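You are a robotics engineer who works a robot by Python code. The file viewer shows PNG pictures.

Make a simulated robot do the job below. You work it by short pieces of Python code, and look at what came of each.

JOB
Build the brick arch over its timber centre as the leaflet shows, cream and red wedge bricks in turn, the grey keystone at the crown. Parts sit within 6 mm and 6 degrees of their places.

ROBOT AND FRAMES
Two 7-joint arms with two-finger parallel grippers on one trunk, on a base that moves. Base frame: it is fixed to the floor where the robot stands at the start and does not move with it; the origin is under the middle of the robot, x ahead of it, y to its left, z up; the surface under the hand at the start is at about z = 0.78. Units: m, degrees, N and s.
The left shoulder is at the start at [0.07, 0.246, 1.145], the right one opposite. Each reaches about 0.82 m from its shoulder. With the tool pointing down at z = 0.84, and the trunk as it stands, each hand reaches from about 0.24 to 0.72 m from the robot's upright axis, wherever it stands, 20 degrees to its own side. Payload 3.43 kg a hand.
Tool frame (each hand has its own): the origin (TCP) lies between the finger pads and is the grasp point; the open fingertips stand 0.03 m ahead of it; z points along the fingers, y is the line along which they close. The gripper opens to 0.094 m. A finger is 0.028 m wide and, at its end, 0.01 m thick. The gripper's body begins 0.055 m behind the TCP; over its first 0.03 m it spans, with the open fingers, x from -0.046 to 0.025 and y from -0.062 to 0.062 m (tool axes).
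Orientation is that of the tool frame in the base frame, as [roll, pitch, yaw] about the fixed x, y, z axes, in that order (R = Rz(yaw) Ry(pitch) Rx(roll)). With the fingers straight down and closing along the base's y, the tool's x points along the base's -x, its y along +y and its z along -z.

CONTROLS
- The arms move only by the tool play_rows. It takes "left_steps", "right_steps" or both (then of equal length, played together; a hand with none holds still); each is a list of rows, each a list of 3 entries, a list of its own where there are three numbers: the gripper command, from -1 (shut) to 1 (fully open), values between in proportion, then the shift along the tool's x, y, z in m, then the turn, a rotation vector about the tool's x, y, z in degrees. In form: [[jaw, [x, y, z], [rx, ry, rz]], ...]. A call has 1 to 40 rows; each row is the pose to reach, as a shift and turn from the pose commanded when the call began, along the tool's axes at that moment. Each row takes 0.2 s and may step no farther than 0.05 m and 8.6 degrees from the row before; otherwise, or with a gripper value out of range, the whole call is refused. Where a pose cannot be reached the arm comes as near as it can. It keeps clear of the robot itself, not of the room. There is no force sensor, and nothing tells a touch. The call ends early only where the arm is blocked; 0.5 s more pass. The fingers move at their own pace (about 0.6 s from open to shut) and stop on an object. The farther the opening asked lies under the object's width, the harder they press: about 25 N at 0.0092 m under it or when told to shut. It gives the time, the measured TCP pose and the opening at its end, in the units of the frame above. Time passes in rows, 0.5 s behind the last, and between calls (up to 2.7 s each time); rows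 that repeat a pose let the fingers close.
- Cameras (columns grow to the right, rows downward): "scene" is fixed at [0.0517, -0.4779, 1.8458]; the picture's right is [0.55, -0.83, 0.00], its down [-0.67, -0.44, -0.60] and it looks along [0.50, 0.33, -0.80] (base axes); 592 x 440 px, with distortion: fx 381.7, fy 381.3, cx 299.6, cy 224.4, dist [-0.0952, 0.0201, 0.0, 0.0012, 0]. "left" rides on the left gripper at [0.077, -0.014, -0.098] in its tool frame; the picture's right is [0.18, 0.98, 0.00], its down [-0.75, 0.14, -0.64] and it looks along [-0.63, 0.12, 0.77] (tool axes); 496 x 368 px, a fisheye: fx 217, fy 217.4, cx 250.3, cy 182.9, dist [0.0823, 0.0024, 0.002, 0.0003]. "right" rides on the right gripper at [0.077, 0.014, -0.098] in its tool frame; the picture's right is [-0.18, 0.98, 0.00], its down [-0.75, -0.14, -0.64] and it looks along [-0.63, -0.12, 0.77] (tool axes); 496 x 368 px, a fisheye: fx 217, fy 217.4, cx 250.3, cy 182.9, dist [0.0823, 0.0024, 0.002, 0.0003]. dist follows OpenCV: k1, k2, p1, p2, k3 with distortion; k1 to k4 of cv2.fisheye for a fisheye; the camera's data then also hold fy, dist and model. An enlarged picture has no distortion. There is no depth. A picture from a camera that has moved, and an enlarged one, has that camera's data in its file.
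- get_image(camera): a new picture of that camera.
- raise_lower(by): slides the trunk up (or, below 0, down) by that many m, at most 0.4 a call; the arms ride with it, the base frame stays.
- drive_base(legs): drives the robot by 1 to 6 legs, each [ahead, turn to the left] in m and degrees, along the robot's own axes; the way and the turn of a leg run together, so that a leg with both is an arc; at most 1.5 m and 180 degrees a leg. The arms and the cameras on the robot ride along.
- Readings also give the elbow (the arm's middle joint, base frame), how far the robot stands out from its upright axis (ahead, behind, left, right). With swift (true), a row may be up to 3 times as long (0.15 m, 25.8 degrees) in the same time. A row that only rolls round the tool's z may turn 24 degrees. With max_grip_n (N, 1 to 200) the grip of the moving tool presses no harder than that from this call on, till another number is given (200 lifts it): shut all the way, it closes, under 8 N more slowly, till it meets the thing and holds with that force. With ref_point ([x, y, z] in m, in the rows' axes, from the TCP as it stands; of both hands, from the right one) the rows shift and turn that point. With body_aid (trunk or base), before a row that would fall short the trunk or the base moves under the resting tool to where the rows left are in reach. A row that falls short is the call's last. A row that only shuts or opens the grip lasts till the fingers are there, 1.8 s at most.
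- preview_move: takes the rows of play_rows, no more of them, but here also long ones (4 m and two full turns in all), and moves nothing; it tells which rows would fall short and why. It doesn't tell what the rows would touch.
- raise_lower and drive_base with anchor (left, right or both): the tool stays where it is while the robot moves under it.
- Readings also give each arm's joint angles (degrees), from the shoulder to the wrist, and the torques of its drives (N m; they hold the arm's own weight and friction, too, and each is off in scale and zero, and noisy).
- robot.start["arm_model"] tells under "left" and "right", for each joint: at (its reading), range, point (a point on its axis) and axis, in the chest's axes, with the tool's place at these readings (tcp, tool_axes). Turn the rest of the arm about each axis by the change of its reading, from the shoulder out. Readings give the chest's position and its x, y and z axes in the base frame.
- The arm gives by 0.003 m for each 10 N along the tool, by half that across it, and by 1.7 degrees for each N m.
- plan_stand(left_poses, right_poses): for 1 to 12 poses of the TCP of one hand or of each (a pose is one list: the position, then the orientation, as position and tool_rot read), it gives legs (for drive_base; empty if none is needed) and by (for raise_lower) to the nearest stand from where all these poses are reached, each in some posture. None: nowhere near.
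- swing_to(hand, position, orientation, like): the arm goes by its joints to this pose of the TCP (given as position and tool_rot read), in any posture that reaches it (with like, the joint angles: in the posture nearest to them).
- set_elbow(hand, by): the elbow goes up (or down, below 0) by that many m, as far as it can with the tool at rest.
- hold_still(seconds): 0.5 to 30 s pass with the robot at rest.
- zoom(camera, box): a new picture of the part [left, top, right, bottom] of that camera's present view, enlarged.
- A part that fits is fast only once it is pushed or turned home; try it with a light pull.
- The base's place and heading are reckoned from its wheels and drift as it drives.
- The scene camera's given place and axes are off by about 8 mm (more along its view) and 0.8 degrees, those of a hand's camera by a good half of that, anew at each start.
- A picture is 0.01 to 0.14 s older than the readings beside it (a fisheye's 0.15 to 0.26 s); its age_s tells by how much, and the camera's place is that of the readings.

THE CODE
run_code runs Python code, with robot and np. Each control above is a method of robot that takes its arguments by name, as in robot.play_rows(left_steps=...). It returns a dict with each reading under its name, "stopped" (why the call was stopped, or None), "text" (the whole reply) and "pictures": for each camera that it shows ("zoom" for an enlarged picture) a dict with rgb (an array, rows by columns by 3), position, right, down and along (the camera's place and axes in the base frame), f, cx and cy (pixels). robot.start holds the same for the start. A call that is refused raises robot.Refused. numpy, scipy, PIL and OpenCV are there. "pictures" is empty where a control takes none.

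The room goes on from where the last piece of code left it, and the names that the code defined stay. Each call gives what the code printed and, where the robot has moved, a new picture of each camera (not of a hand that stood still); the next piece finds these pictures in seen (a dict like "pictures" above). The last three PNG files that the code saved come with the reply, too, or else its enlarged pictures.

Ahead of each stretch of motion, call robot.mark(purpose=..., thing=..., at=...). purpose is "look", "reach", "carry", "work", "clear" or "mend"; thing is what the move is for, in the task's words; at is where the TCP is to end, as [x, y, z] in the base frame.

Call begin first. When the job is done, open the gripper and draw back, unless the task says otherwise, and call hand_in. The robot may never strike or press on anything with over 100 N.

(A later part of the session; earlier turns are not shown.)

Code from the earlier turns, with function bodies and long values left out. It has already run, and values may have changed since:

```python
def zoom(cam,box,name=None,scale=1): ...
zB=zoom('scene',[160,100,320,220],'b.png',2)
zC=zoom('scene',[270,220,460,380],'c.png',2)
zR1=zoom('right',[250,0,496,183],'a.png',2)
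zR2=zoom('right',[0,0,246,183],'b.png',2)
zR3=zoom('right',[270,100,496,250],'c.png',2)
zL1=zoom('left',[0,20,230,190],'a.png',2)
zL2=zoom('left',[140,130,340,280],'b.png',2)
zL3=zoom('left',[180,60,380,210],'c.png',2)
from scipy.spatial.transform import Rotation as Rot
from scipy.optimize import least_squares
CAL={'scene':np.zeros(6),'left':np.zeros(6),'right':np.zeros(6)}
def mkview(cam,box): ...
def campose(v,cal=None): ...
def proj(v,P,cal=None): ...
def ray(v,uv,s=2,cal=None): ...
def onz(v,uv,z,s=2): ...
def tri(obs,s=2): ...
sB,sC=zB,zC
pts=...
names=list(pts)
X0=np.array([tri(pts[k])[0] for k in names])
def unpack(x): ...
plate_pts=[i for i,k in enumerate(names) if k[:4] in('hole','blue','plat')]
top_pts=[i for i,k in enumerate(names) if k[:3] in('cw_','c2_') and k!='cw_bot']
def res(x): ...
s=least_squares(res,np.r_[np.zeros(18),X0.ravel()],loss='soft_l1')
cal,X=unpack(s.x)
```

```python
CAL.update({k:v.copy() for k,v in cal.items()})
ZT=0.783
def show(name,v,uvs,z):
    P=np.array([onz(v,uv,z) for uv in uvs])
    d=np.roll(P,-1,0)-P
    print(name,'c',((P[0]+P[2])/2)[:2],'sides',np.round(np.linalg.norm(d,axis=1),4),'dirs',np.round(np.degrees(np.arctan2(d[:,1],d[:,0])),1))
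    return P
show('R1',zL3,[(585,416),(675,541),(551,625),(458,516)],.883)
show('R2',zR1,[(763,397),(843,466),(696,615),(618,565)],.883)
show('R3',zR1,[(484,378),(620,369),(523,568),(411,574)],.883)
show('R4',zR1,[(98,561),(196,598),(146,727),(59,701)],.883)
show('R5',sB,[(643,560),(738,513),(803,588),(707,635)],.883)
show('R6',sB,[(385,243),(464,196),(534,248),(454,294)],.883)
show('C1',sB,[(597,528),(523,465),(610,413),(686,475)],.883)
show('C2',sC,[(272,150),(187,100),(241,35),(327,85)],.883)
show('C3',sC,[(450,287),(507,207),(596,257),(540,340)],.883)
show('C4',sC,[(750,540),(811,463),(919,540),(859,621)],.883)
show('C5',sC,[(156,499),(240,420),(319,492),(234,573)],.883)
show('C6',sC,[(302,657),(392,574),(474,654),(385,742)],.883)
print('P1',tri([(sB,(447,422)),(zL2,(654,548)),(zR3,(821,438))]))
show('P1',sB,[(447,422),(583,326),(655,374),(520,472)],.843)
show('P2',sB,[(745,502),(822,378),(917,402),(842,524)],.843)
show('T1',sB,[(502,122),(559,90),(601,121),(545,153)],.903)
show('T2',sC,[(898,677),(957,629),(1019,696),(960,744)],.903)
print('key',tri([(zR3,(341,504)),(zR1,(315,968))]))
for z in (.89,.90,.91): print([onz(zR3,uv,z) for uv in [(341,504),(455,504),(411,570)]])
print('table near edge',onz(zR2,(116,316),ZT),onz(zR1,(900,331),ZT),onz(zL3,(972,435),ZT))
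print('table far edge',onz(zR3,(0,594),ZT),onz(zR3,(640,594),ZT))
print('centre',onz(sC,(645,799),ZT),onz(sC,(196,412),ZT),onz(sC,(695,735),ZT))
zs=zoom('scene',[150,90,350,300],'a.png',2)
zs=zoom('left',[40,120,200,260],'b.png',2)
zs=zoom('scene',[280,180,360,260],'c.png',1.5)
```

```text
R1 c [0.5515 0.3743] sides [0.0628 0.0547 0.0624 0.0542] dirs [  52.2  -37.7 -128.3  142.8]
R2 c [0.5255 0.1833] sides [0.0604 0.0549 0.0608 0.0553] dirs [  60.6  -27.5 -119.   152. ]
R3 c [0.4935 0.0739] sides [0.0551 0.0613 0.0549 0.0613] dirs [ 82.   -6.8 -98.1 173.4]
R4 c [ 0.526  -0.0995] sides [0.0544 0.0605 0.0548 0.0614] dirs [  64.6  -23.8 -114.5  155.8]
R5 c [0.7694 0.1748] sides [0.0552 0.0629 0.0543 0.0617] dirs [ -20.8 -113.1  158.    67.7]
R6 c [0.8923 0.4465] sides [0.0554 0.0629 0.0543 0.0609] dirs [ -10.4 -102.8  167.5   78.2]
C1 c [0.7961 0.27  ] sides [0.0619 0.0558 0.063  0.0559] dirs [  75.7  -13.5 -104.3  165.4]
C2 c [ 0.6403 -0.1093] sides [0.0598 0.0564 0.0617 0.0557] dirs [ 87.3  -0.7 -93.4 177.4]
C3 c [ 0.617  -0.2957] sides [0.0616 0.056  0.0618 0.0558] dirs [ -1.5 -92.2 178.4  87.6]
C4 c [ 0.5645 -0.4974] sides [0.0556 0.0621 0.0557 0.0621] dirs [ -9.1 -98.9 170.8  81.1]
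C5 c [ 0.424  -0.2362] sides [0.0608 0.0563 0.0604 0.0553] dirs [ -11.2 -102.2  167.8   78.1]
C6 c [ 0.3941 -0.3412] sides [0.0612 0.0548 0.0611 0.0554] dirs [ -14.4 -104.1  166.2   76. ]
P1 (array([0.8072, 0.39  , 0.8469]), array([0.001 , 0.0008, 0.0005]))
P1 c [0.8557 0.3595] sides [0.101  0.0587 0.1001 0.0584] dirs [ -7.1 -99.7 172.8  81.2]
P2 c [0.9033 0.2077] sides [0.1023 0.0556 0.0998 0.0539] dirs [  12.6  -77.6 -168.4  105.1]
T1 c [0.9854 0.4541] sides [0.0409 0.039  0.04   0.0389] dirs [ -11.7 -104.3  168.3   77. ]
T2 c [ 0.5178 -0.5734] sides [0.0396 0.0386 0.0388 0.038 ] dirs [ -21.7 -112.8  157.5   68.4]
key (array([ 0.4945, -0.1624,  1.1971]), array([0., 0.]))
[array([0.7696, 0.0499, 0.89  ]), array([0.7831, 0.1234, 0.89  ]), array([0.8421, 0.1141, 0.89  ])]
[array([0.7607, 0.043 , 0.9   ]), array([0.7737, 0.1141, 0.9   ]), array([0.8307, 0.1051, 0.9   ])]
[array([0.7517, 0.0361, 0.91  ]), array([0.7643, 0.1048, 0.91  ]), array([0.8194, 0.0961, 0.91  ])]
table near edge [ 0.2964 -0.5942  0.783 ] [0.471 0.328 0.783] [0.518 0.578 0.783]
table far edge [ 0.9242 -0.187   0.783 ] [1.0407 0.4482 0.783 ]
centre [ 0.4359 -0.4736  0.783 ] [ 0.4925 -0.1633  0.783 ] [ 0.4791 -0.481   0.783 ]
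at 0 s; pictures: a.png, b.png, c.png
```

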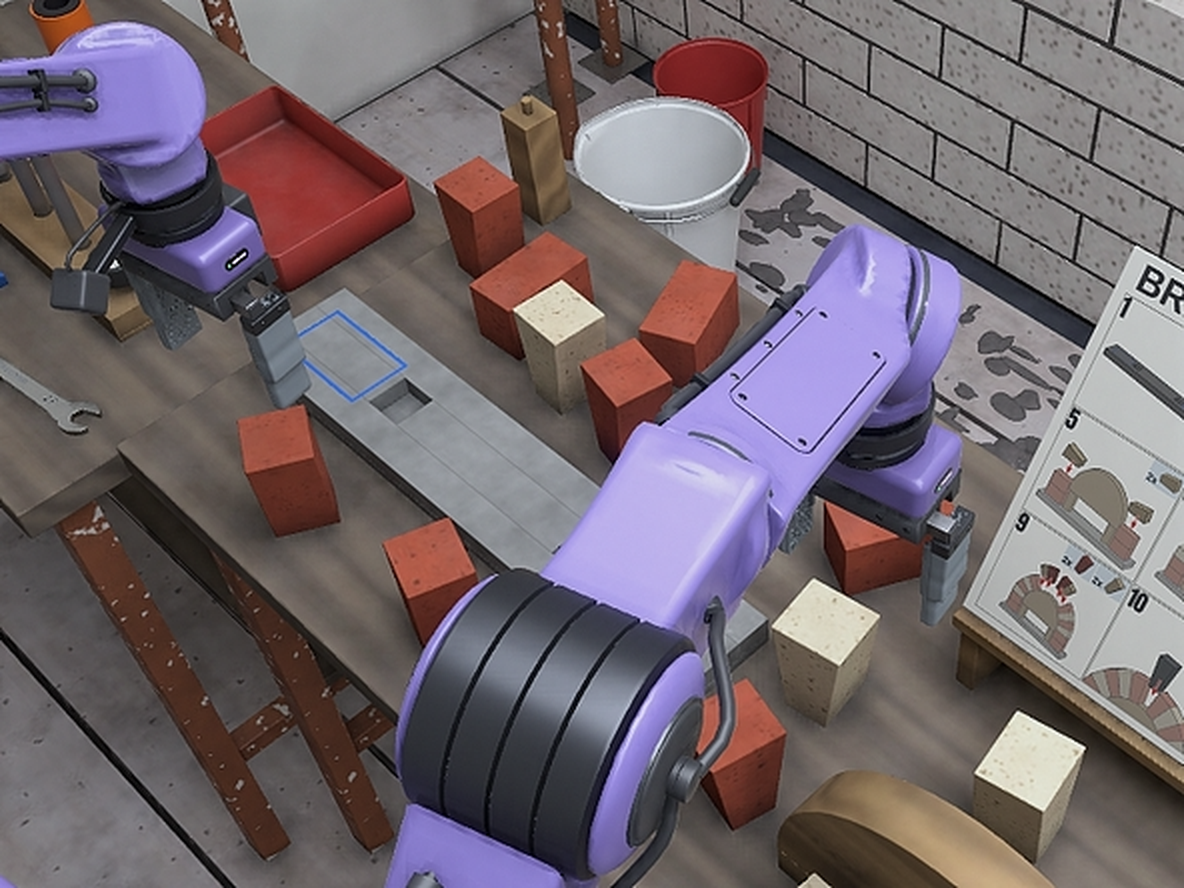

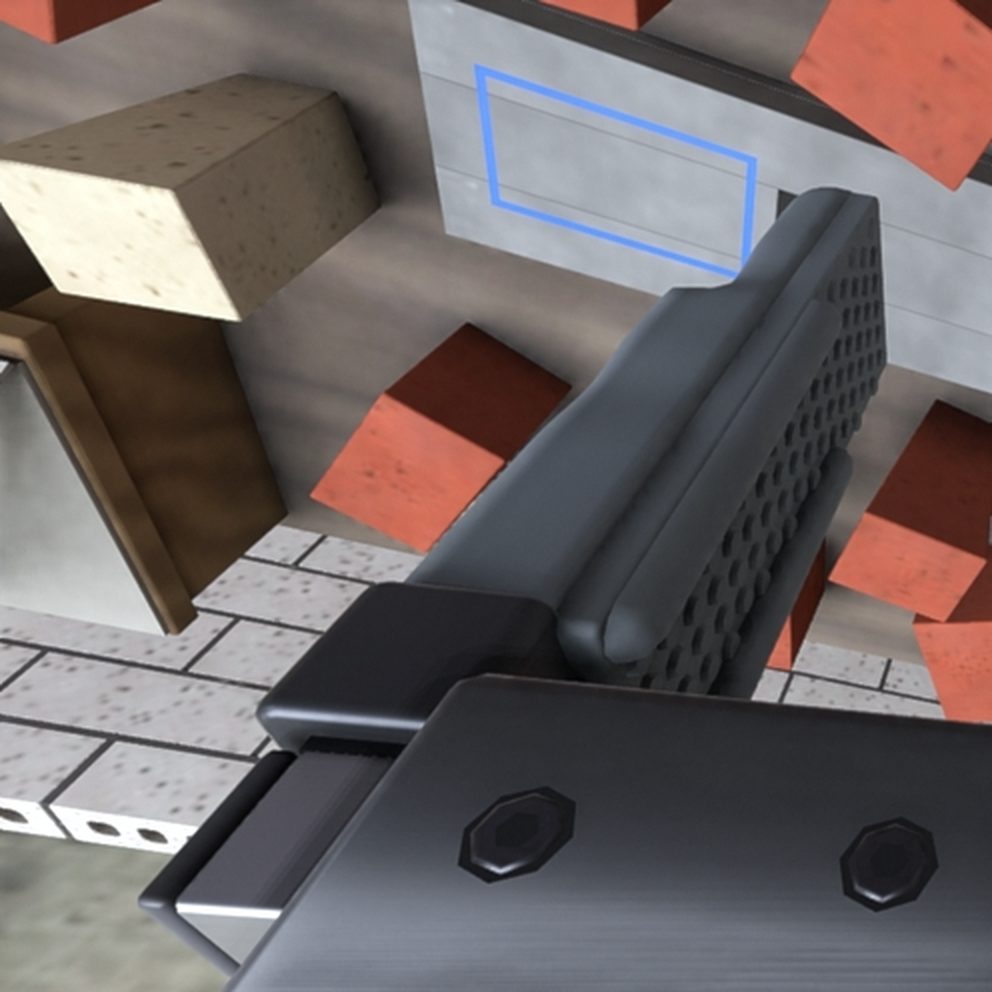

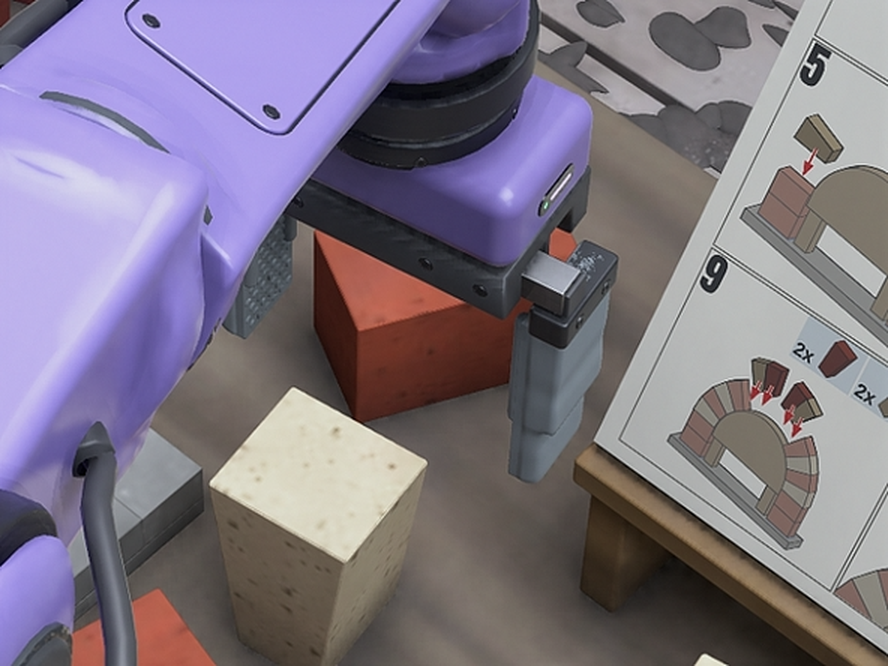

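```python
lib=r'''
import numpy as np, cv2
from PIL import Image
from scipy.spatial.transform import Rotation as Rot
from scipy.ndimage import map_coordinates
from scipy.spatial import ConvexHull
def Rz(a): a=np.radians(a); return np.array([[np.cos(a),-np.sin(a),0],[np.sin(a),np.cos(a),0],[0,0,1.]])
def Ry(a): a=np.radians(a); return np.array([[np.cos(a),0,np.sin(a)],[0,1.,0],[-np.sin(a),0,np.cos(a)]])
def Rx(a): a=np.radians(a); return np.array([[1.,0,0],[0,np.cos(a),-np.sin(a)],[0,np.sin(a),np.cos(a)]])
def T(R=None,p=(0,0,0)):
    M=np.eye(4)
    if R is not None: M[:3,:3]=R
    M[:3,3]=p; return M
def inv(M): return T(M[:3,:3].T,-M[:3,:3].T@M[:3,3])
def T6(x): return T(cv2.Rodrigues(np.array(x[3:6],float))[0],x[:3])
def tp(M,P): return np.asarray(P)@M[:3,:3].T+M[:3,3]
def rpyT(p,rpy): return T(Rot.from_euler('xyz',rpy,degrees=True).as_matrix(),p)
def Trpy(M): return list(map(float,M[:3,3])),list(map(float,Rot.from_matrix(M[:3,:3]).as_euler('xyz',degrees=True)))
def prism(poly,D):
    poly=np.asarray(poly,float);n=len(poly)
    return np.r_[np.c_[poly[:,0],np.full(n,-D/2),poly[:,1]],np.c_[poly[:,0],np.full(n,D/2),poly[:,1]]]
def trap(wi,wo,L,D,z0=0): return prism([(-wi/2,z0),(wi/2,z0),(wo/2,z0+L),(-wo/2,z0+L)],D)
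def box(lo,hi): return trap(hi[0]-lo[0],hi[0]-lo[0],hi[2]-lo[2],hi[1]-lo[1],lo[2])+[(lo[0]+hi[0])/2,(lo[1]+hi[1])/2,0]
NC=24
def verts(kind,d):
    if kind=='wedge': return trap(d['wi'],d['wo'],d['Lw'],d['D'])
    if kind=='key': return trap(d['kwi'],d['kwo'],d['kL'],d['kD'])
    if kind=='pier': return trap(d['Lp'],d['Lp'],d['Hp'],d['D'])
    if kind=='post': return trap(d['a'],d['a'],d['h'],d['a'])
    if kind=='centre':
        t=np.linspace(0,np.pi,NC+1)
        return prism(np.r_[[(d['cR'],0)],np.c_[d['cR']*np.cos(t),d['cs']+d['cH']*np.sin(t)],[(-d['cR'],0)]],d['ct'])
    if kind=='plate':
        V=[trap(d['PL'],d['PL'],d['PH'],d['PW'])];H=d['PH']
        for s in(-1,1):
            for c,a,b in((d['hx'],d['ha']/2,d['hb']/2),(d['bx'],d['ba']/2,d['bb']/2)):
                V.append([(s*c-a,-b,H),(s*c+a,-b,H),(s*c+a,b,H),(s*c-a,b,H)])
        return np.concatenate(V)
def nsolid(kind,V): return 8 if kind=='plate' else len(V)
def edges(kind,V):
    n=nsolid(kind,V)//2;E=[];N=[]
    for i in range(n):
        t=V[(i+1)%n]-V[i];m=np.array([t[2],0,-t[0]]);N.append(m/np.linalg.norm(m))
    for i in range(n):
        j=(i+1)%n
        E.append((i,j,N[i],np.array([0,-1.,0]),'e'));E.append((i+n,j+n,N[i],np.array([0,1.,0]),'e'))
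        if N[i]@N[i-1]<0.9: E.append((i,i+n,N[i],N[i-1],'e'))
    if kind=='plate':
        up=np.array([0,0,1.])
        for k in range(4):
            for i in range(4): E.append((8+4*k+i,8+4*k+(i+1)%4,up,up,'b' if k%2 else 'e'))
    return E
def hullpl(V): return np.unique(np.round(ConvexHull(V).equations,6),axis=0)
def occl(o,P,pl,grow=0.0):
    d=P-o;den=d@pl[:,:3].T;num=-(pl[:,:3]@o+pl[:,3]-grow)
    with np.errstate(divide='ignore',invalid='ignore'): t=num/den
    t0=np.where(den<0,t,-np.inf).max(1);t1=np.where(den>0,t,np.inf).min(1)
    return (np.maximum(t0,0)<t1)&(t0<1-0.004/np.linalg.norm(d,axis=1))
def segdist(o,P,a,b):
    best=np.full(len(P),9.);d=P-o;L=np.linalg.norm(d,axis=1);u=d/L[:,None]
    for s in np.linspace(0,1,12):
        c=a+s*(b-a)-o;t=np.clip(u@c,0,L);best=np.minimum(best,np.linalg.norm(c-u*t[:,None],axis=1))
    return best
def gripboxes(w):
    B=[box((-.046,-.062,-.13),(.025,.062,-.054))]
    for s in(-1,1):
        for y0,y1,z0,z1,x in((w/2,w/2+.010,0.005,.03,.0142),(w/2,w/2+.016,-.042,.01,.015),(w/2,w/2+.02,-.08,-.04,.016)):
            B.append(box((-x,min(s*y0,s*y1),z0),(x,max(s*y0,s*y1),z1)))
    return B
'''
open('lib.py','w').write(lib); exec(lib)
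DIM=dict(wi=.038,wo=.062,Lw=.099,D=.055,kwi=.038,kwo=.068,kL=.122,kD=.055,Lp=.10,Hp=.063,a=.039,h=.12,cR=.157,cs=.015,cH=.157,ct=.045,
 PL=.57,PW=.11,PH=.03,hx=.129,ha=.041,hb=.041,bx=.2105,ba=.105,bb=.061,ZT=.783)
OBJ={}
def add(n,kind,x,y,yaw): OBJ[n]=dict(kind=kind,mode='table',q=np.array([x,y,np.radians(yaw)]))
for n,x,y,a in [('R1',.5515,.3743,52),('R2',.5255,.1833,61),('R3',.4935,.0739,-7),('R4',.526,-.0995,-24),('R5',.7694,.1748,67.5),('R6',.8923,.4465,77.7),
  ('C1',.7961,.27,75.8),('C2',.6403,-.1093,87),('C3',.617,-.2957,-2),('C4',.5645,-.4974,81),('C5',.424,-.2362,-11.8),('C6',.3941,-.3412,-14)]: add(n,'wedge',x,y,a)
add('P1','pier',.852,.357,-7.5);add('P2','pier',.899,.205,12.5)
add('T1','post',.9854,.4541,-13);add('T2','post',.5178,-.5734,-22)
add('K','key',.791,.07,79.5);add('CT','centre',.486,-.322,79.5);add('PL','plate',.6587,.249,79.2)
zc=zs; zc['cam']='scene'
a=onz(zc,(359,331),.846,1.5);b=onz(zc,(314,229),.846,1.5);c=onz(zc,(357,421),.783,1.5);d=onz(zc,(508,383),.783,1.5);print(a,b,c,d,np.linalg.norm(a-b))
zs=zoom('left',[120,170,210,260],'b.png',2);zs['cam']='left'
```

```text
[ 0.7313 -0.0718  0.846 ] [ 0.7668 -0.0277  0.846 ] [ 0.7329 -0.071   0.783 ] [ 0.7843 -0.114   0.783 ] 0.05658082984550204
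at 0 s; pictures: b.png
```

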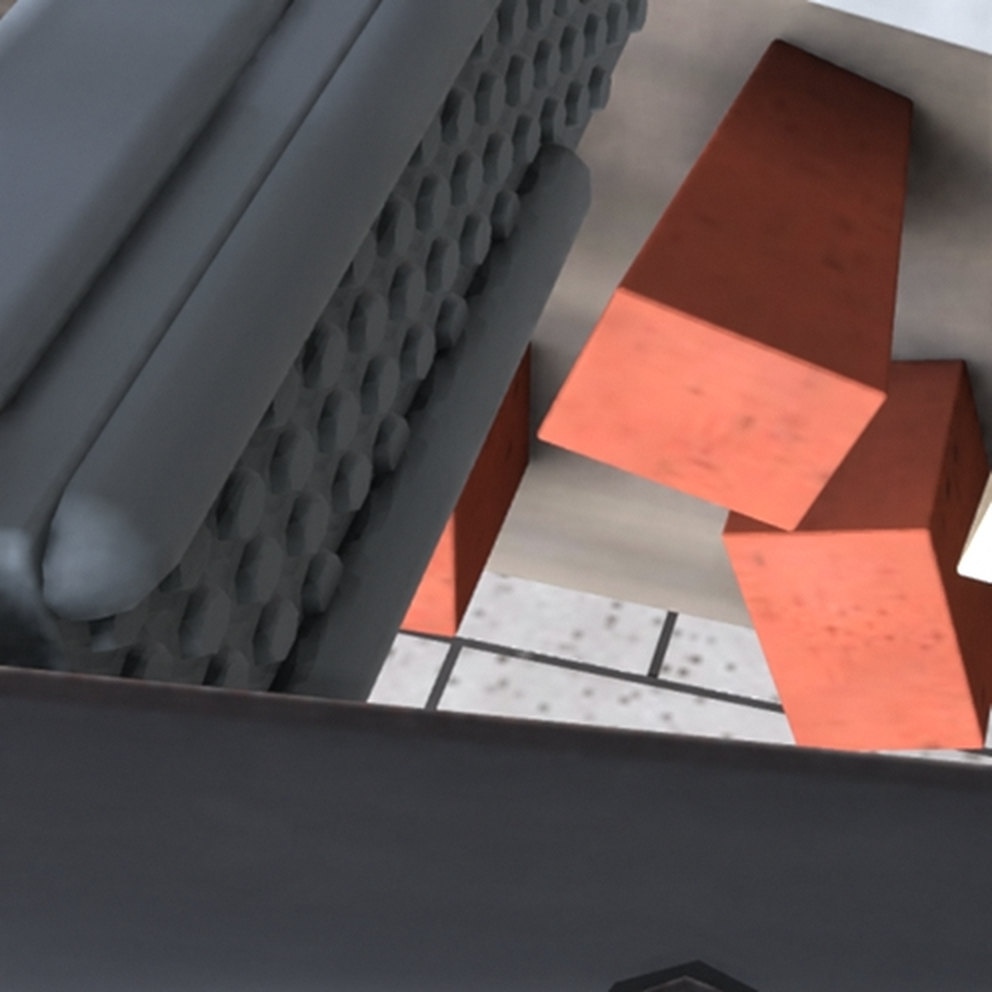

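```python
a=onz(zs,(456,512),.846);b=onz(zs,(457,636),.846);c=onz(zs,(529,465),.783);print(a,b,c,np.linalg.norm(a-b))
u=(b-a)[:2]/np.linalg.norm((b-a)[:2]); cen=(a+b)[:2]/2+np.array([u[1],-u[0]])*.0275
add('P4','pier',cen[0],cen[1],np.degrees(np.arctan2(u[1],u[0])))
add('P3','pier',.749+.05*np.cos(np.radians(-39.5)),-.0498+.05*np.sin(np.radians(-39.5)),-39.5)
lib2=r'''
SHOTS=[];VIEWS=[];STANDS=[np.zeros(3)];MEAS=[]
TCAM={}
def standT(k,st=None):
    s=(st if st is not None else STANDS)[k]; return T(Rz(np.degrees(s[2])),(s[0],s[1],0))
def toolT(r,h): return rpyT(r[h+'_position'],r[h+'_tool_rot'])
def camT(v):
    R=np.stack([v['right'],v['down'],v['along']],1);U,_,Vt=np.linalg.svd(R);return T(U@Vt,v['position'])
def newshot(cam,r=None):
    r=r or LAST
    s=dict(cam=cam,r={k:v for k,v in r.items() if k!='pictures'},stand=len(STANDS)-1,e=np.zeros(6),id=len(SHOTS),objs=[n for n in OBJ if not OBJ[n].get('gone')])
    s['tool']={h:toolT(r,h) for h in('left','right')}
    SHOTS.append(s);return s
def handT(s,h):
    M=standT(s['stand'])@s['tool'][h]
    return M@T6(s['e']) if s['cam']==h else M
def shotT(s):
    if s['cam']=='scene': return s['Tn']@T6(CAL['scene'])
    return handT(s,s['cam'])@TCAM[s['cam']]@T6(CAL[s['cam']])
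def addview(s,box):
    v=mkview(s['cam'],box);v['shot']=s['id'];v['id']=len(VIEWS);s['Tn']=camT(v);VIEWS.append(v);return v
def campose(v,cal=None):
    M=shotT(SHOTS[v['shot']]);return M[:3,:3],M[:3,3]
def fscale(cam): return 1+DIM.get('f_'+cam,0)
def proj(v,P,cal=None):
    R,p=campose(v);Q=(np.atleast_2d(P)-p)@R;f=v['f']*fscale(v['cam'])
    return np.stack([f*Q[:,0]/Q[:,2]+v['cx'],f*Q[:,1]/Q[:,2]+v['cy']],1)
def objT(n,s=None):
    o=OBJ[n]
    if o['mode']=='table': return T(Rz(np.degrees(o['q'][2])),(o['q'][0],o['q'][1],DIM['ZT']))
    if o['mode']=='free': return o['T0']@T6(o['q'])
    if o['mode']=='held':
        H=handT(s,o['hand']) if s is not None else standT(len(STANDS)-1)@toolT(LAST,o['hand'])
        return H@o['T0']@T6(o['q'])
def objV(n,s=None): return tp(objT(n,s),verts(OBJ[n]['kind'],DIM))
def rawproj(s,P):
    c=robot.start['pictures'][s['cam']]
    if s['cam']=='scene' and 'Tn' not in s: s['Tn']=camT(c)
    Q=tp(inv(shotT(s)),P);k=c['dist']
    if s['cam']=='scene':
        x=Q[:,0]/Q[:,2];y=Q[:,1]/Q[:,2];r2=x*x+y*y;g=1+k[0]*r2+k[1]*r2*r2
        return np.c_[c['f']*x*g+c['cx'],c['fy']*y*g+c['cy']],Q[:,2]
    r=np.hypot(Q[:,0],Q[:,1]);th=np.arctan2(r,Q[:,2]);td=th*(1+k[0]*th**2+k[1]*th**4+k[2]*th**6+k[3]*th**8)
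    return np.c_[c['f']*td*Q[:,0]/r+c['cx'],c['fy']*td*Q[:,1]/r+c['cy']],Q[:,2]/np.linalg.norm(Q,axis=1)
def viewof(s,P,pad=6,minw=50):
    uv,z=rawproj(s,np.atleast_2d(P));H,W=robot.start['pictures'][s['cam']]['rgb'].shape[:2]
    if (z<0.3).all(): return None
    uv=uv[z>=0.3]
    lo=uv.min(0)-pad;hi=uv.max(0)+pad;c=(lo+hi)/2;h=np.maximum((hi-lo)/2,minw/2)
    lo=np.maximum(c-h,0);hi=np.minimum(c+h,[W,H])
    if (hi-lo<20).any(): return None
    return addview(s,[int(lo[0]),int(lo[1]),int(hi[0]),int(hi[1])])
def occluders(s):
    if 'occ' in s and s.get('occ_key')==FITN[0]: return s['occ']
    O=[(n,hullpl(objV(n,s)[:nsolid(OBJ[n]['kind'],verts(OBJ[n]['kind'],DIM))]),0.0005) for n in s['objs']]
    for h in('left','right'):
        H=handT(s,h)
        O+=[('grip',hullpl(tp(H,b)),0.0015 if s['cam']==h else 0.006) for b in gripboxes(s['r'][h+'_width'])]
    s['occ']=O;s['occ_key']=FITN[0];return O
FITN=[0]
def visible(s,P,skip):
    o=shotT(s)[:3,3];ok=np.ones(len(P),bool)
    for n,pl,g in occluders(s):
        if n!=skip: ok&=~occl(o,P,pl,g)
    S=standT(s['stand']);r=s['r']
    for h,sg in(('left',1),('right',-1)):
        if h==s['cam']: continue
        sh=tp(S,np.array(r['chest position'])+np.array(r['chest axes']).T@[.07,.246*sg,0]);el=tp(S,r[h+'_elbow']);H=handT(s,h);wr=tp(H,[0,0,-.19])
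        ok&=(segdist(o,P,sh,el)>.075)&(segdist(o,P,el,wr)>.065)&(segdist(o,P,wr,tp(H,[0,0,-.09]))>.06)&(segdist(o,P,wr,tp(H,[.09,0,-.11]))>.035)
    return ok
def samples(v,n,step=7):
    s=SHOTS[v['shot']];k=OBJ[n]['kind'];Vl=verts(k,DIM);M=objT(n,s);V=tp(M,Vl);R,o=campose(v);H,W=v['rgb'].shape[:2];out=[]
    for ei,(i,j,n1,n2,ty) in enumerate(edges(k,Vl)):
        d=o-(V[i]+V[j])/2;d/=np.linalg.norm(d);f1=M[:3,:3]@n1@d;f2=M[:3,:3]@n2@d
        if max(f1,f2)<0.04: continue
        L=np.linalg.norm(V[i]-V[j]);m=min(.15,.003/L);t=np.linspace(m,1-m,200);P=V[i]+t[:,None]*(V[j]-V[i])
        z=(P-o)@R[:,2];uv=proj(v,P);ok=(z>.02)&(uv[:,0]>5)&(uv[:,0]<W-6)&(uv[:,1]>5)&(uv[:,1]<H-6)
        if ok.sum()<2: continue
        t,P,uv=t[ok],P[ok],uv[ok];pl=np.linalg.norm(uv[-1]-uv[0])
        if pl<3: continue
        tg=(uv[-1]-uv[0])/pl;sel=np.unique(np.linspace(0,len(t)-1,int(min(max(pl/step,2),24))).astype(int))
        out.append([ei,i,j,ty,t[sel],P[sel],uv[sel],tg,(0.0<min(f1,f2)<0.07)])
    if not out: return out
    ok=visible(s,np.concatenate([e[5] for e in out]),n);a=0;res=[]
    for e in out:
        m=ok[a:a+len(e[4])];a+=len(e[4])
        if m.any(): e[4],e[5],e[6]=e[4][m],e[5][m],e[6][m];res.append(e)
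    return res
def measure(v,names,mm=2.0,thr=2.0):
    global MEAS
    s=SHOTS[v['shot']];img=cv2.GaussianBlur(v['rgb'].astype(np.float32),(0,0),0.9);R,o=campose(v)
    MEAS[:]=[m for m in MEAS if not(m['v']==v['id'] and m['o'] in names)]
    for n in names:
        if n not in s['objs']: continue
        for ei,i,j,ty,t,P,uv,tg,graze in samples(v,n):
            if graze: continue
            nr=np.array([-tg[1],tg[0]])
            d=P.mean(0)-o;z=d@R[:,2];e=P[-1]-P[0] if len(P)>1 else objV(n,s)[j]-objV(n,s)[i]
            w=np.cross(d,e);w/=np.linalg.norm(w);ppm=abs((proj(v,P.mean(0)+w*.001)-proj(v,P.mean(0)))[0]@nr)
            S=max(2.5,mm*ppm);off=np.arange(-S-1,S+1.01,.5)
            def prof(shift=0):
                X=uv[:,None,None,:]+(off+shift)[None,:,None,None]*nr+np.arange(-3,4)[None,None,:,None]*tg
                return np.stack([map_coordinates(img[...,c],[X[...,1],X[...,0]],order=1,mode='nearest').mean(2) for c in range(3)],-1)
            if ty=='b':
                I=prof();b=I[...,2]-I[...,0];g=np.zeros_like(b);k=max(1,int(ppm*2.4))
                b=b-np.median(b.min(1));from scipy.ndimage import gaussian_filter1d as gf
                g=gf(b,max(1,ppm*1.6),axis=1,mode='nearest')/4
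            else:
                g=np.linalg.norm(prof(.5)-prof(-.5),axis=-1)
            gw=g*np.exp(-.5*(off/(S*.9))**2);k=gw[:,1:-1].argmax(1)+1;a=np.arange(len(k))
            for _ in range(3):
                k=np.clip(k+(g[a,k+1]>g[a,k])*1-(g[a,k-1]>g[a,k])*1,1,len(off)-2)
            g0,g1,g2=g[a,k-1],g[a,k],g[a,k+1];ok=(g1>=g0)&(g1>=g2)&(g1>thr)
            dd=off[k]+.5*.5*(g0-g2)/np.minimum(g0-2*g1+g2,-1e-6)
            if ok.sum()<2: continue
            x=uv@tg;best=None;idx=np.where(ok)[0]
            for p in idx[::max(1,len(idx)//6)]:
                for q in idx[::max(1,len(idx)//6)]:
                    sl=0 if q==p else (dd[q]-dd[p])/(x[q]-x[p])
                    if abs(sl)>.15: continue
                    inl=ok&(np.abs(dd-dd[p]-sl*(x-x[p]))<.7)
                    if best is None or inl.sum()>best.sum(): best=inl
            if best.sum()<max(2,.5*len(t)): continue
            MEAS.append(dict(v=v['id'],o=n,ei=ei,i=i,j=j,t=t[best],m=uv[best]+dd[best,None]*nr,n=nr,ppm=ppm,g=np.median(g1[best])))
PRI={'scene':np.array([.006,.006,.012,.012,.012,.012]),'left':np.array([.004,.004,.008,.007,.007,.007]),'right':np.array([.004,.004,.008,.007,.007,.007])}
SHOTPRI=np.array([.0004,.0004,.0004,.0012,.0012,.0012])
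EXTRA=[]
def fit(meas,objs=(),cams=(),dims=(),shots=(),stands=(),it=4,verbose=True,extra=None):
    keys=sorted({(m['o'],VIEWS[m['v']]['shot'] if OBJ[m['o']]['mode']=='held' else -1) for m in meas});base={};a=0
    for k in keys: base[k]=a;a+=len(verts(OBJ[k[0]]['kind'],DIM))
    sids=sorted({VIEWS[m['v']]['shot'] for m in meas});sx={k:i for i,k in enumerate(sids)}
    cat=np.concatenate;rep=lambda f:cat([np.repeat([f(m)],len(m['t']),0) for m in meas])
    kf=lambda m:base[(m['o'],VIEWS[m['v']]['shot'] if OBJ[m['o']]['mode']=='held' else -1)]
    I=rep(lambda m:kf(m)+m['i']);J=rep(lambda m:kf(m)+m['j']);t=cat([m['t'] for m in meas])[:,None];N=rep(lambda m:m['n'])
    SI=rep(lambda m:sx[VIEWS[m['v']]['shot']]);F=rep(lambda m:VIEWS[m['v']]['f']);C=rep(lambda m:[VIEWS[m['v']]['cx'],VIEWS[m['v']]['cy']])
    tgt=((cat([m['m'] for m in meas])-C)*N).sum(1);ppm=rep(lambda m:m['ppm']);sig=np.hypot(.35,.22*ppm);wn=rep(lambda m:np.sqrt(min(1,3/len(m['t']))))
    par=[(OBJ[n]['q'],i) for n in objs for i in range(len(OBJ[n]['q']))]+[(CAL[c],i) for c in cams for i in range(6)]+[(DIM,d) for d in dims]
    par+=[(SHOTS[k]['e'],i) for k in shots for i in range(6)]+[(STANDS[k],i) for k in stands for i in range(3)]
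    x0=np.array([a[i] for a,i in par])
    def ev():
        VL={k:verts(k,DIM) for k in {OBJ[n]['kind'] for n,_ in keys}}
        V=cat([tp(objT(n,SHOTS[s] if s>=0 else None),VL[OBJ[n]['kind']]) for n,s in keys]);P=V[I]*(1-t)+V[J]*t
        M=np.array([shotT(SHOTS[k]) for k in sids]);fs=np.array([fscale(SHOTS[k]['cam']) for k in sids])
        Q=np.einsum('ni,nij->nj',P-M[SI,:3,3],M[SI,:3,:3])
        r=(F*fs[SI]*(Q[:,0]*N[:,0]+Q[:,1]*N[:,1])/Q[:,2]-tgt)/sig
        p=[CAL[c]/PRI[c] for c in cams]+[SHOTS[k]['e']/SHOTPRI for k in shots]+[(np.array([a[i] for a,i in par])-x0)/.03]
        p+=[OBJ[n]['q']/OBJ[n]['pri'] for n in objs if 'pri' in OBJ[n]]+[[DIM[d]/.005] for d in dims if d[:2]=='f_']
        if extra: p.append(extra())
        return r,cat(p)
    for _ in range(it):
        r,p=ev();w=wn/np.sqrt(1+(r/1.5)**2);Jm=np.zeros((len(r)+len(p),len(par)))
        for c,(a,i) in enumerate(par):
            a[i]+=1e-6;r2,p2=ev();a[i]-=1e-6;Jm[:,c]=np.r_[(r2-r),p2-p]/1e-6
        dx=np.zeros(len(par));n=len(r)
        for _ in range(6):
            rr=r+Jm[:n]@dx;w=np.r_[wn/np.sqrt(1+(rr/1.5)**2),np.ones(len(p))];A=Jm*w[:,None];Hs=A.T@A
            dx=-np.linalg.solve(Hs,A.T@(np.r_[r,p]*w))
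        for d,(a,i) in zip(dx,par): a[i]+=d
    r,p=ev();FITN[0]+=1
    a=0
    for m in meas: m['r']=(r*sig/ppm)[a:a+len(m['t'])];a+=len(m['t'])
    sd=np.sqrt(np.diag(np.linalg.inv(Hs)))
    if verbose: print('n',len(r),'median mm %.3f'%np.median(np.abs(r*sig/ppm)),'inl %.2f'%(np.abs(r)<2).mean())
    SD={}
    for s_,(a,i) in zip(sd,par): SD.setdefault(id(a),{})[i]=s_
    fit.sd=lambda a:np.array(list(SD[id(a)].values()));fit.SD=SD
def overlay(v,names=None,sc=2,meas=True):
    im=cv2.resize(v['rgb'],None,fx=sc,fy=sc,interpolation=cv2.INTER_CUBIC);s=SHOTS[v['shot']]
    pt=lambda u:(int(((u[0]+.5)*sc-.5)*16),int(((u[1]+.5)*sc-.5)*16))
    for n in names or s['objs']:
        for e in samples(v,n,4):
            for u in e[6]: cv2.circle(im,pt(u),18,(0,255,0),-1,cv2.LINE_AA,4)
    if meas:
        for m in MEAS:
            if m['v']==v['id']:
                for u in m['m']: cv2.circle(im,pt(u),14,(255,0,255),-1,cv2.LINE_AA,4)
    return im
def sheet(ims,name,cols=3,w=500):
    ims=[cv2.resize(i,(w,int(w*i.shape[0]/i.shape[1])),interpolation=cv2.INTER_AREA) for i in ims];h=max(i.shape[0] for i in ims)
    out=np.zeros((h*((len(ims)+cols-1)//cols),w*min(cols,len(ims)),3),np.uint8)
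    for k,i in enumerate(ims): out[k//cols*h:k//cols*h+i.shape[0],k%cols*w:k%cols*w+w]=i
    Image.fromarray(out).save(name)
'''
open('lib2.py','w').write(lib2); exec(lib2)
LAST=robot.start
for h in('left','right'):
    TCAM[h]=inv(toolT(LAST,h))@camT(robot.start['pictures'][h]); print(TCAM[h])
S0={c:newshot(c) for c in('scene','left','right')}
vs=[addview(S0['scene'],[160,100,330,250]),addview(S0['scene'],[270,220,460,380]),addview(S0['right'],[270,60,496,250]),addview(S0['left'],[40,60,340,280])]
sheet([overlay(v) for v in vs],'a.png',2,800)
```

```text
[0.8614 0.0983 0.846 ] [0.9165 0.0929 0.846 ] [0.9158 0.0932 0.783 ] 0.055323614181487596
[[ 0.1847 -0.753  -0.6316  0.0771]
 [ 0.9828  0.1405  0.1199 -0.0141]
 [-0.0016 -0.6428  0.766  -0.0964]
 [ 0.      0.      0.      1.    ]]
[[-0.1852 -0.754  -0.6302  0.0767]
 [ 0.9827 -0.1406 -0.1206  0.015 ]
 [ 0.0023 -0.6416  0.767  -0.0975]
 [ 0.      0.      0.      1.    ]]
at 0 s; pictures: a.png
```

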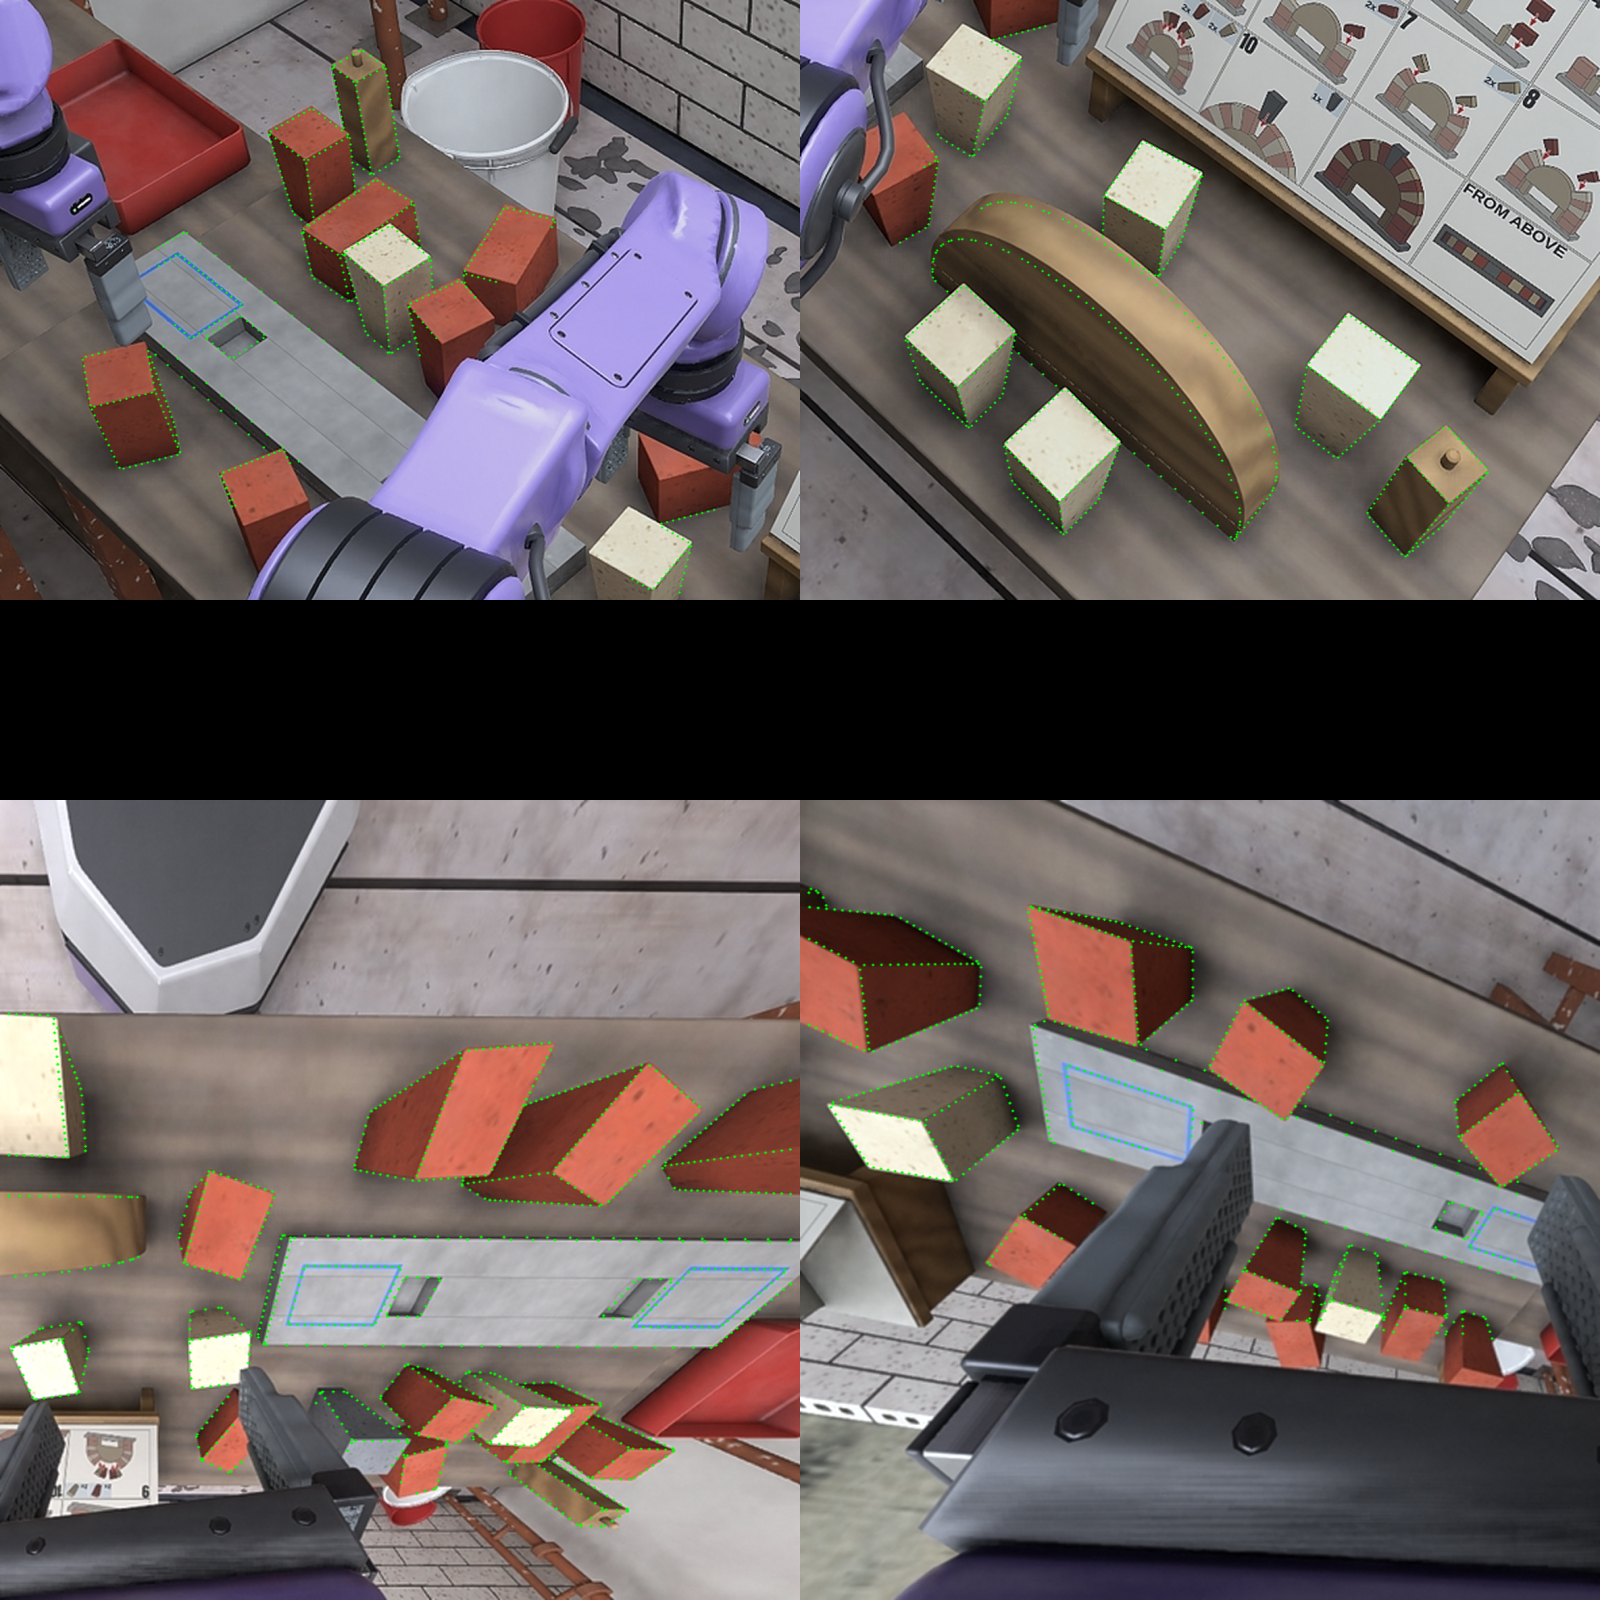

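```python
import time
def parts_views(s,names,minvis=0.2):
    out=[]
    for n in names:
        k=OBJ[n]['kind'];M=objT(n,s)
        if k=='plate': groups=[tp(M,box((a,-.06,0),(b,.06,.03))) for a,b in((-.29,-.095),(.095,.29),(-.1,.1))]
        elif k=='centre': groups=[tp(M,box((a,-.025,0),(b,.025,.175))) for a,b in((-.165,0),(0,.165))]
        else: groups=[objV(n,s)]
        for G in groups:
            uv,z=rawproj(s,G);H,W=robot.start['pictures'][s['cam']]['rgb'].shape[:2]
            ok=(z>.3)&(uv[:,0]>0)&(uv[:,0]<W)&(uv[:,1]>0)&(uv[:,1]<H)&visible(s,G,n)
            if ok.mean()<minvis: continue
            v=viewof(s,G,minw=60 if s['cam']=='scene' else 50)
            if v is not None: v['for']=n; out.append(v)
    return out
t0=time.time()
OBJ['P4']['q'][:]=[cen[0],cen[1],np.arctan2(u[1],u[0])]
V0=[]
for c in S0: V0+=parts_views(S0[c],list(OBJ))
print(len(V0),time.time()-t0)
DIM['cs']=.02;DIM['cH']=.16
alld=[d for d in DIM if d not in('kD',)]
for mm in(5,3,2,1.5):
    for v in V0: measure(v,[v['for']],mm)
    fit(MEAS,objs=list(OBJ),cams=list(CAL),dims=alld,it=2)
print(time.time()-t0)
print({k:round(v,4) for k,v in DIM.items()});print(CAL)
for n,o in OBJ.items(): print(n,o['q'][:2],np.degrees(o['q'][2]).round(1),fit.sd(o['q']),sum(len(m['t']) for m in MEAS if m['o']==n))
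sheet([overlay(v,[v['for']]) for v in V0 if v['for'] in('CT','K','T1','T2','PL')],'a.png',5,380)
```

```text
58 29.10838794708252
n 6039 median mm 0.123 inl 0.94
n 6327 median mm 0.123 inl 0.95
n 6361 median mm 0.125 inl 0.95
n 6400 median mm 0.123 inl 0.96
40.24711775779724
{'wi': np.float64(0.0378), 'wo': np.float64(0.0623), 'Lw': np.float64(0.0991), 'D': np.float64(0.0555), 'kwi': np.float64(0.0381), 'kwo': np.float64(0.0702), 'kL': np.float64(0.129), 'kD': 0.055, 'Lp': np.float64(0.0998), 'Hp': np.float64(0.0639), 'a': np.float64(0.0395), 'h': np.float64(0.1194), 'cR': np.float64(0.1588), 'cs': np.float64(0.0299), 'cH': np.float64(0.1587), 'ct': np.float64(0.0436), 'PL': np.float64(0.5711), 'PW': np.float64(0.1103), 'PH': np.float64(0.0297), 'hx': np.float64(0.1261), 'ha': np.float64(0.0414), 'hb': np.float64(0.0416), 'bx': np.float64(0.2106), 'ba': np.float64(0.1042), 'bb': np.float64(0.0604), 'ZT': np.float64(0.78)}
{'scene': array([ 0.0024, -0.006 ,  0.0024,  0.0025, -0.0008,  0.0114]), 'left': array([ 0.0006, -0.0039,  0.0093,  0.0039, -0.0019,  0.0054]), 'right': array([-0.0008,  0.0012, -0.0109,  0.0048,  0.0024, -0.0039])}
R1 [0.552  0.3742] 50.6 [0.0036 0.0038 0.0042] 281
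R2 [0.526  0.1838] 60.1 [0.0033 0.0028 0.0043] 271
R3 [0.4938 0.074 ] -8.2 [0.0032 0.0025 0.0043] 315
R4 [ 0.5266 -0.1007] -25.0 [0.0032 0.0025 0.0042] 329
R5 [0.7703 0.1748] 67.7 [0.0042 0.003  0.0042] 337
R6 [0.8935 0.4457] 76.9 [0.0051 0.0044 0.004 ] 281
C1 [0.7969 0.2691] 75.4 [0.0044 0.0034 0.0039] 373
C2 [ 0.641  -0.1102] 88.0 [0.0035 0.0026 0.004 ] 377
C3 [ 0.6171 -0.2966] -0.6 [0.0035 0.0033 0.0039] 411
C4 [ 0.5644 -0.4985] 81.0 [0.0035 0.0045 0.0041] 288
C5 [ 0.4248 -0.2354] -12.7 [0.0032 0.003  0.0042] 187
C6 [ 0.3942 -0.3413] -14.6 [0.0032 0.0035 0.0043] 251
P1 [0.8527 0.355 ] -8.5 [0.0048 0.0039 0.0037] 353
P2 [0.8999 0.204 ] 11.9 [0.0049 0.0033 0.0037] 208
T1 [0.9859 0.4524] -12.8 [0.0056 0.0046 0.0052] 209
T2 [ 0.5179 -0.5746] -22.3 [0.0036 0.0049 0.0053] 187
K [0.7834 0.0633] 79.0 [0.004  0.0027 0.0059] 103
CT [ 0.484  -0.3227] 79.3 [0.0032 0.0034 0.0033] 401
PL [0.6586 0.2475] 79.3 [0.0038 0.0032 0.0033] 1065
P4 [0.8863 0.0682] -5.6 [0.03 0.03 0.03] 0
P3 [ 0.7862 -0.0822] -38.7 [0.0041 0.0028 0.004 ] 173
at 0 s; pictures: a.png
```

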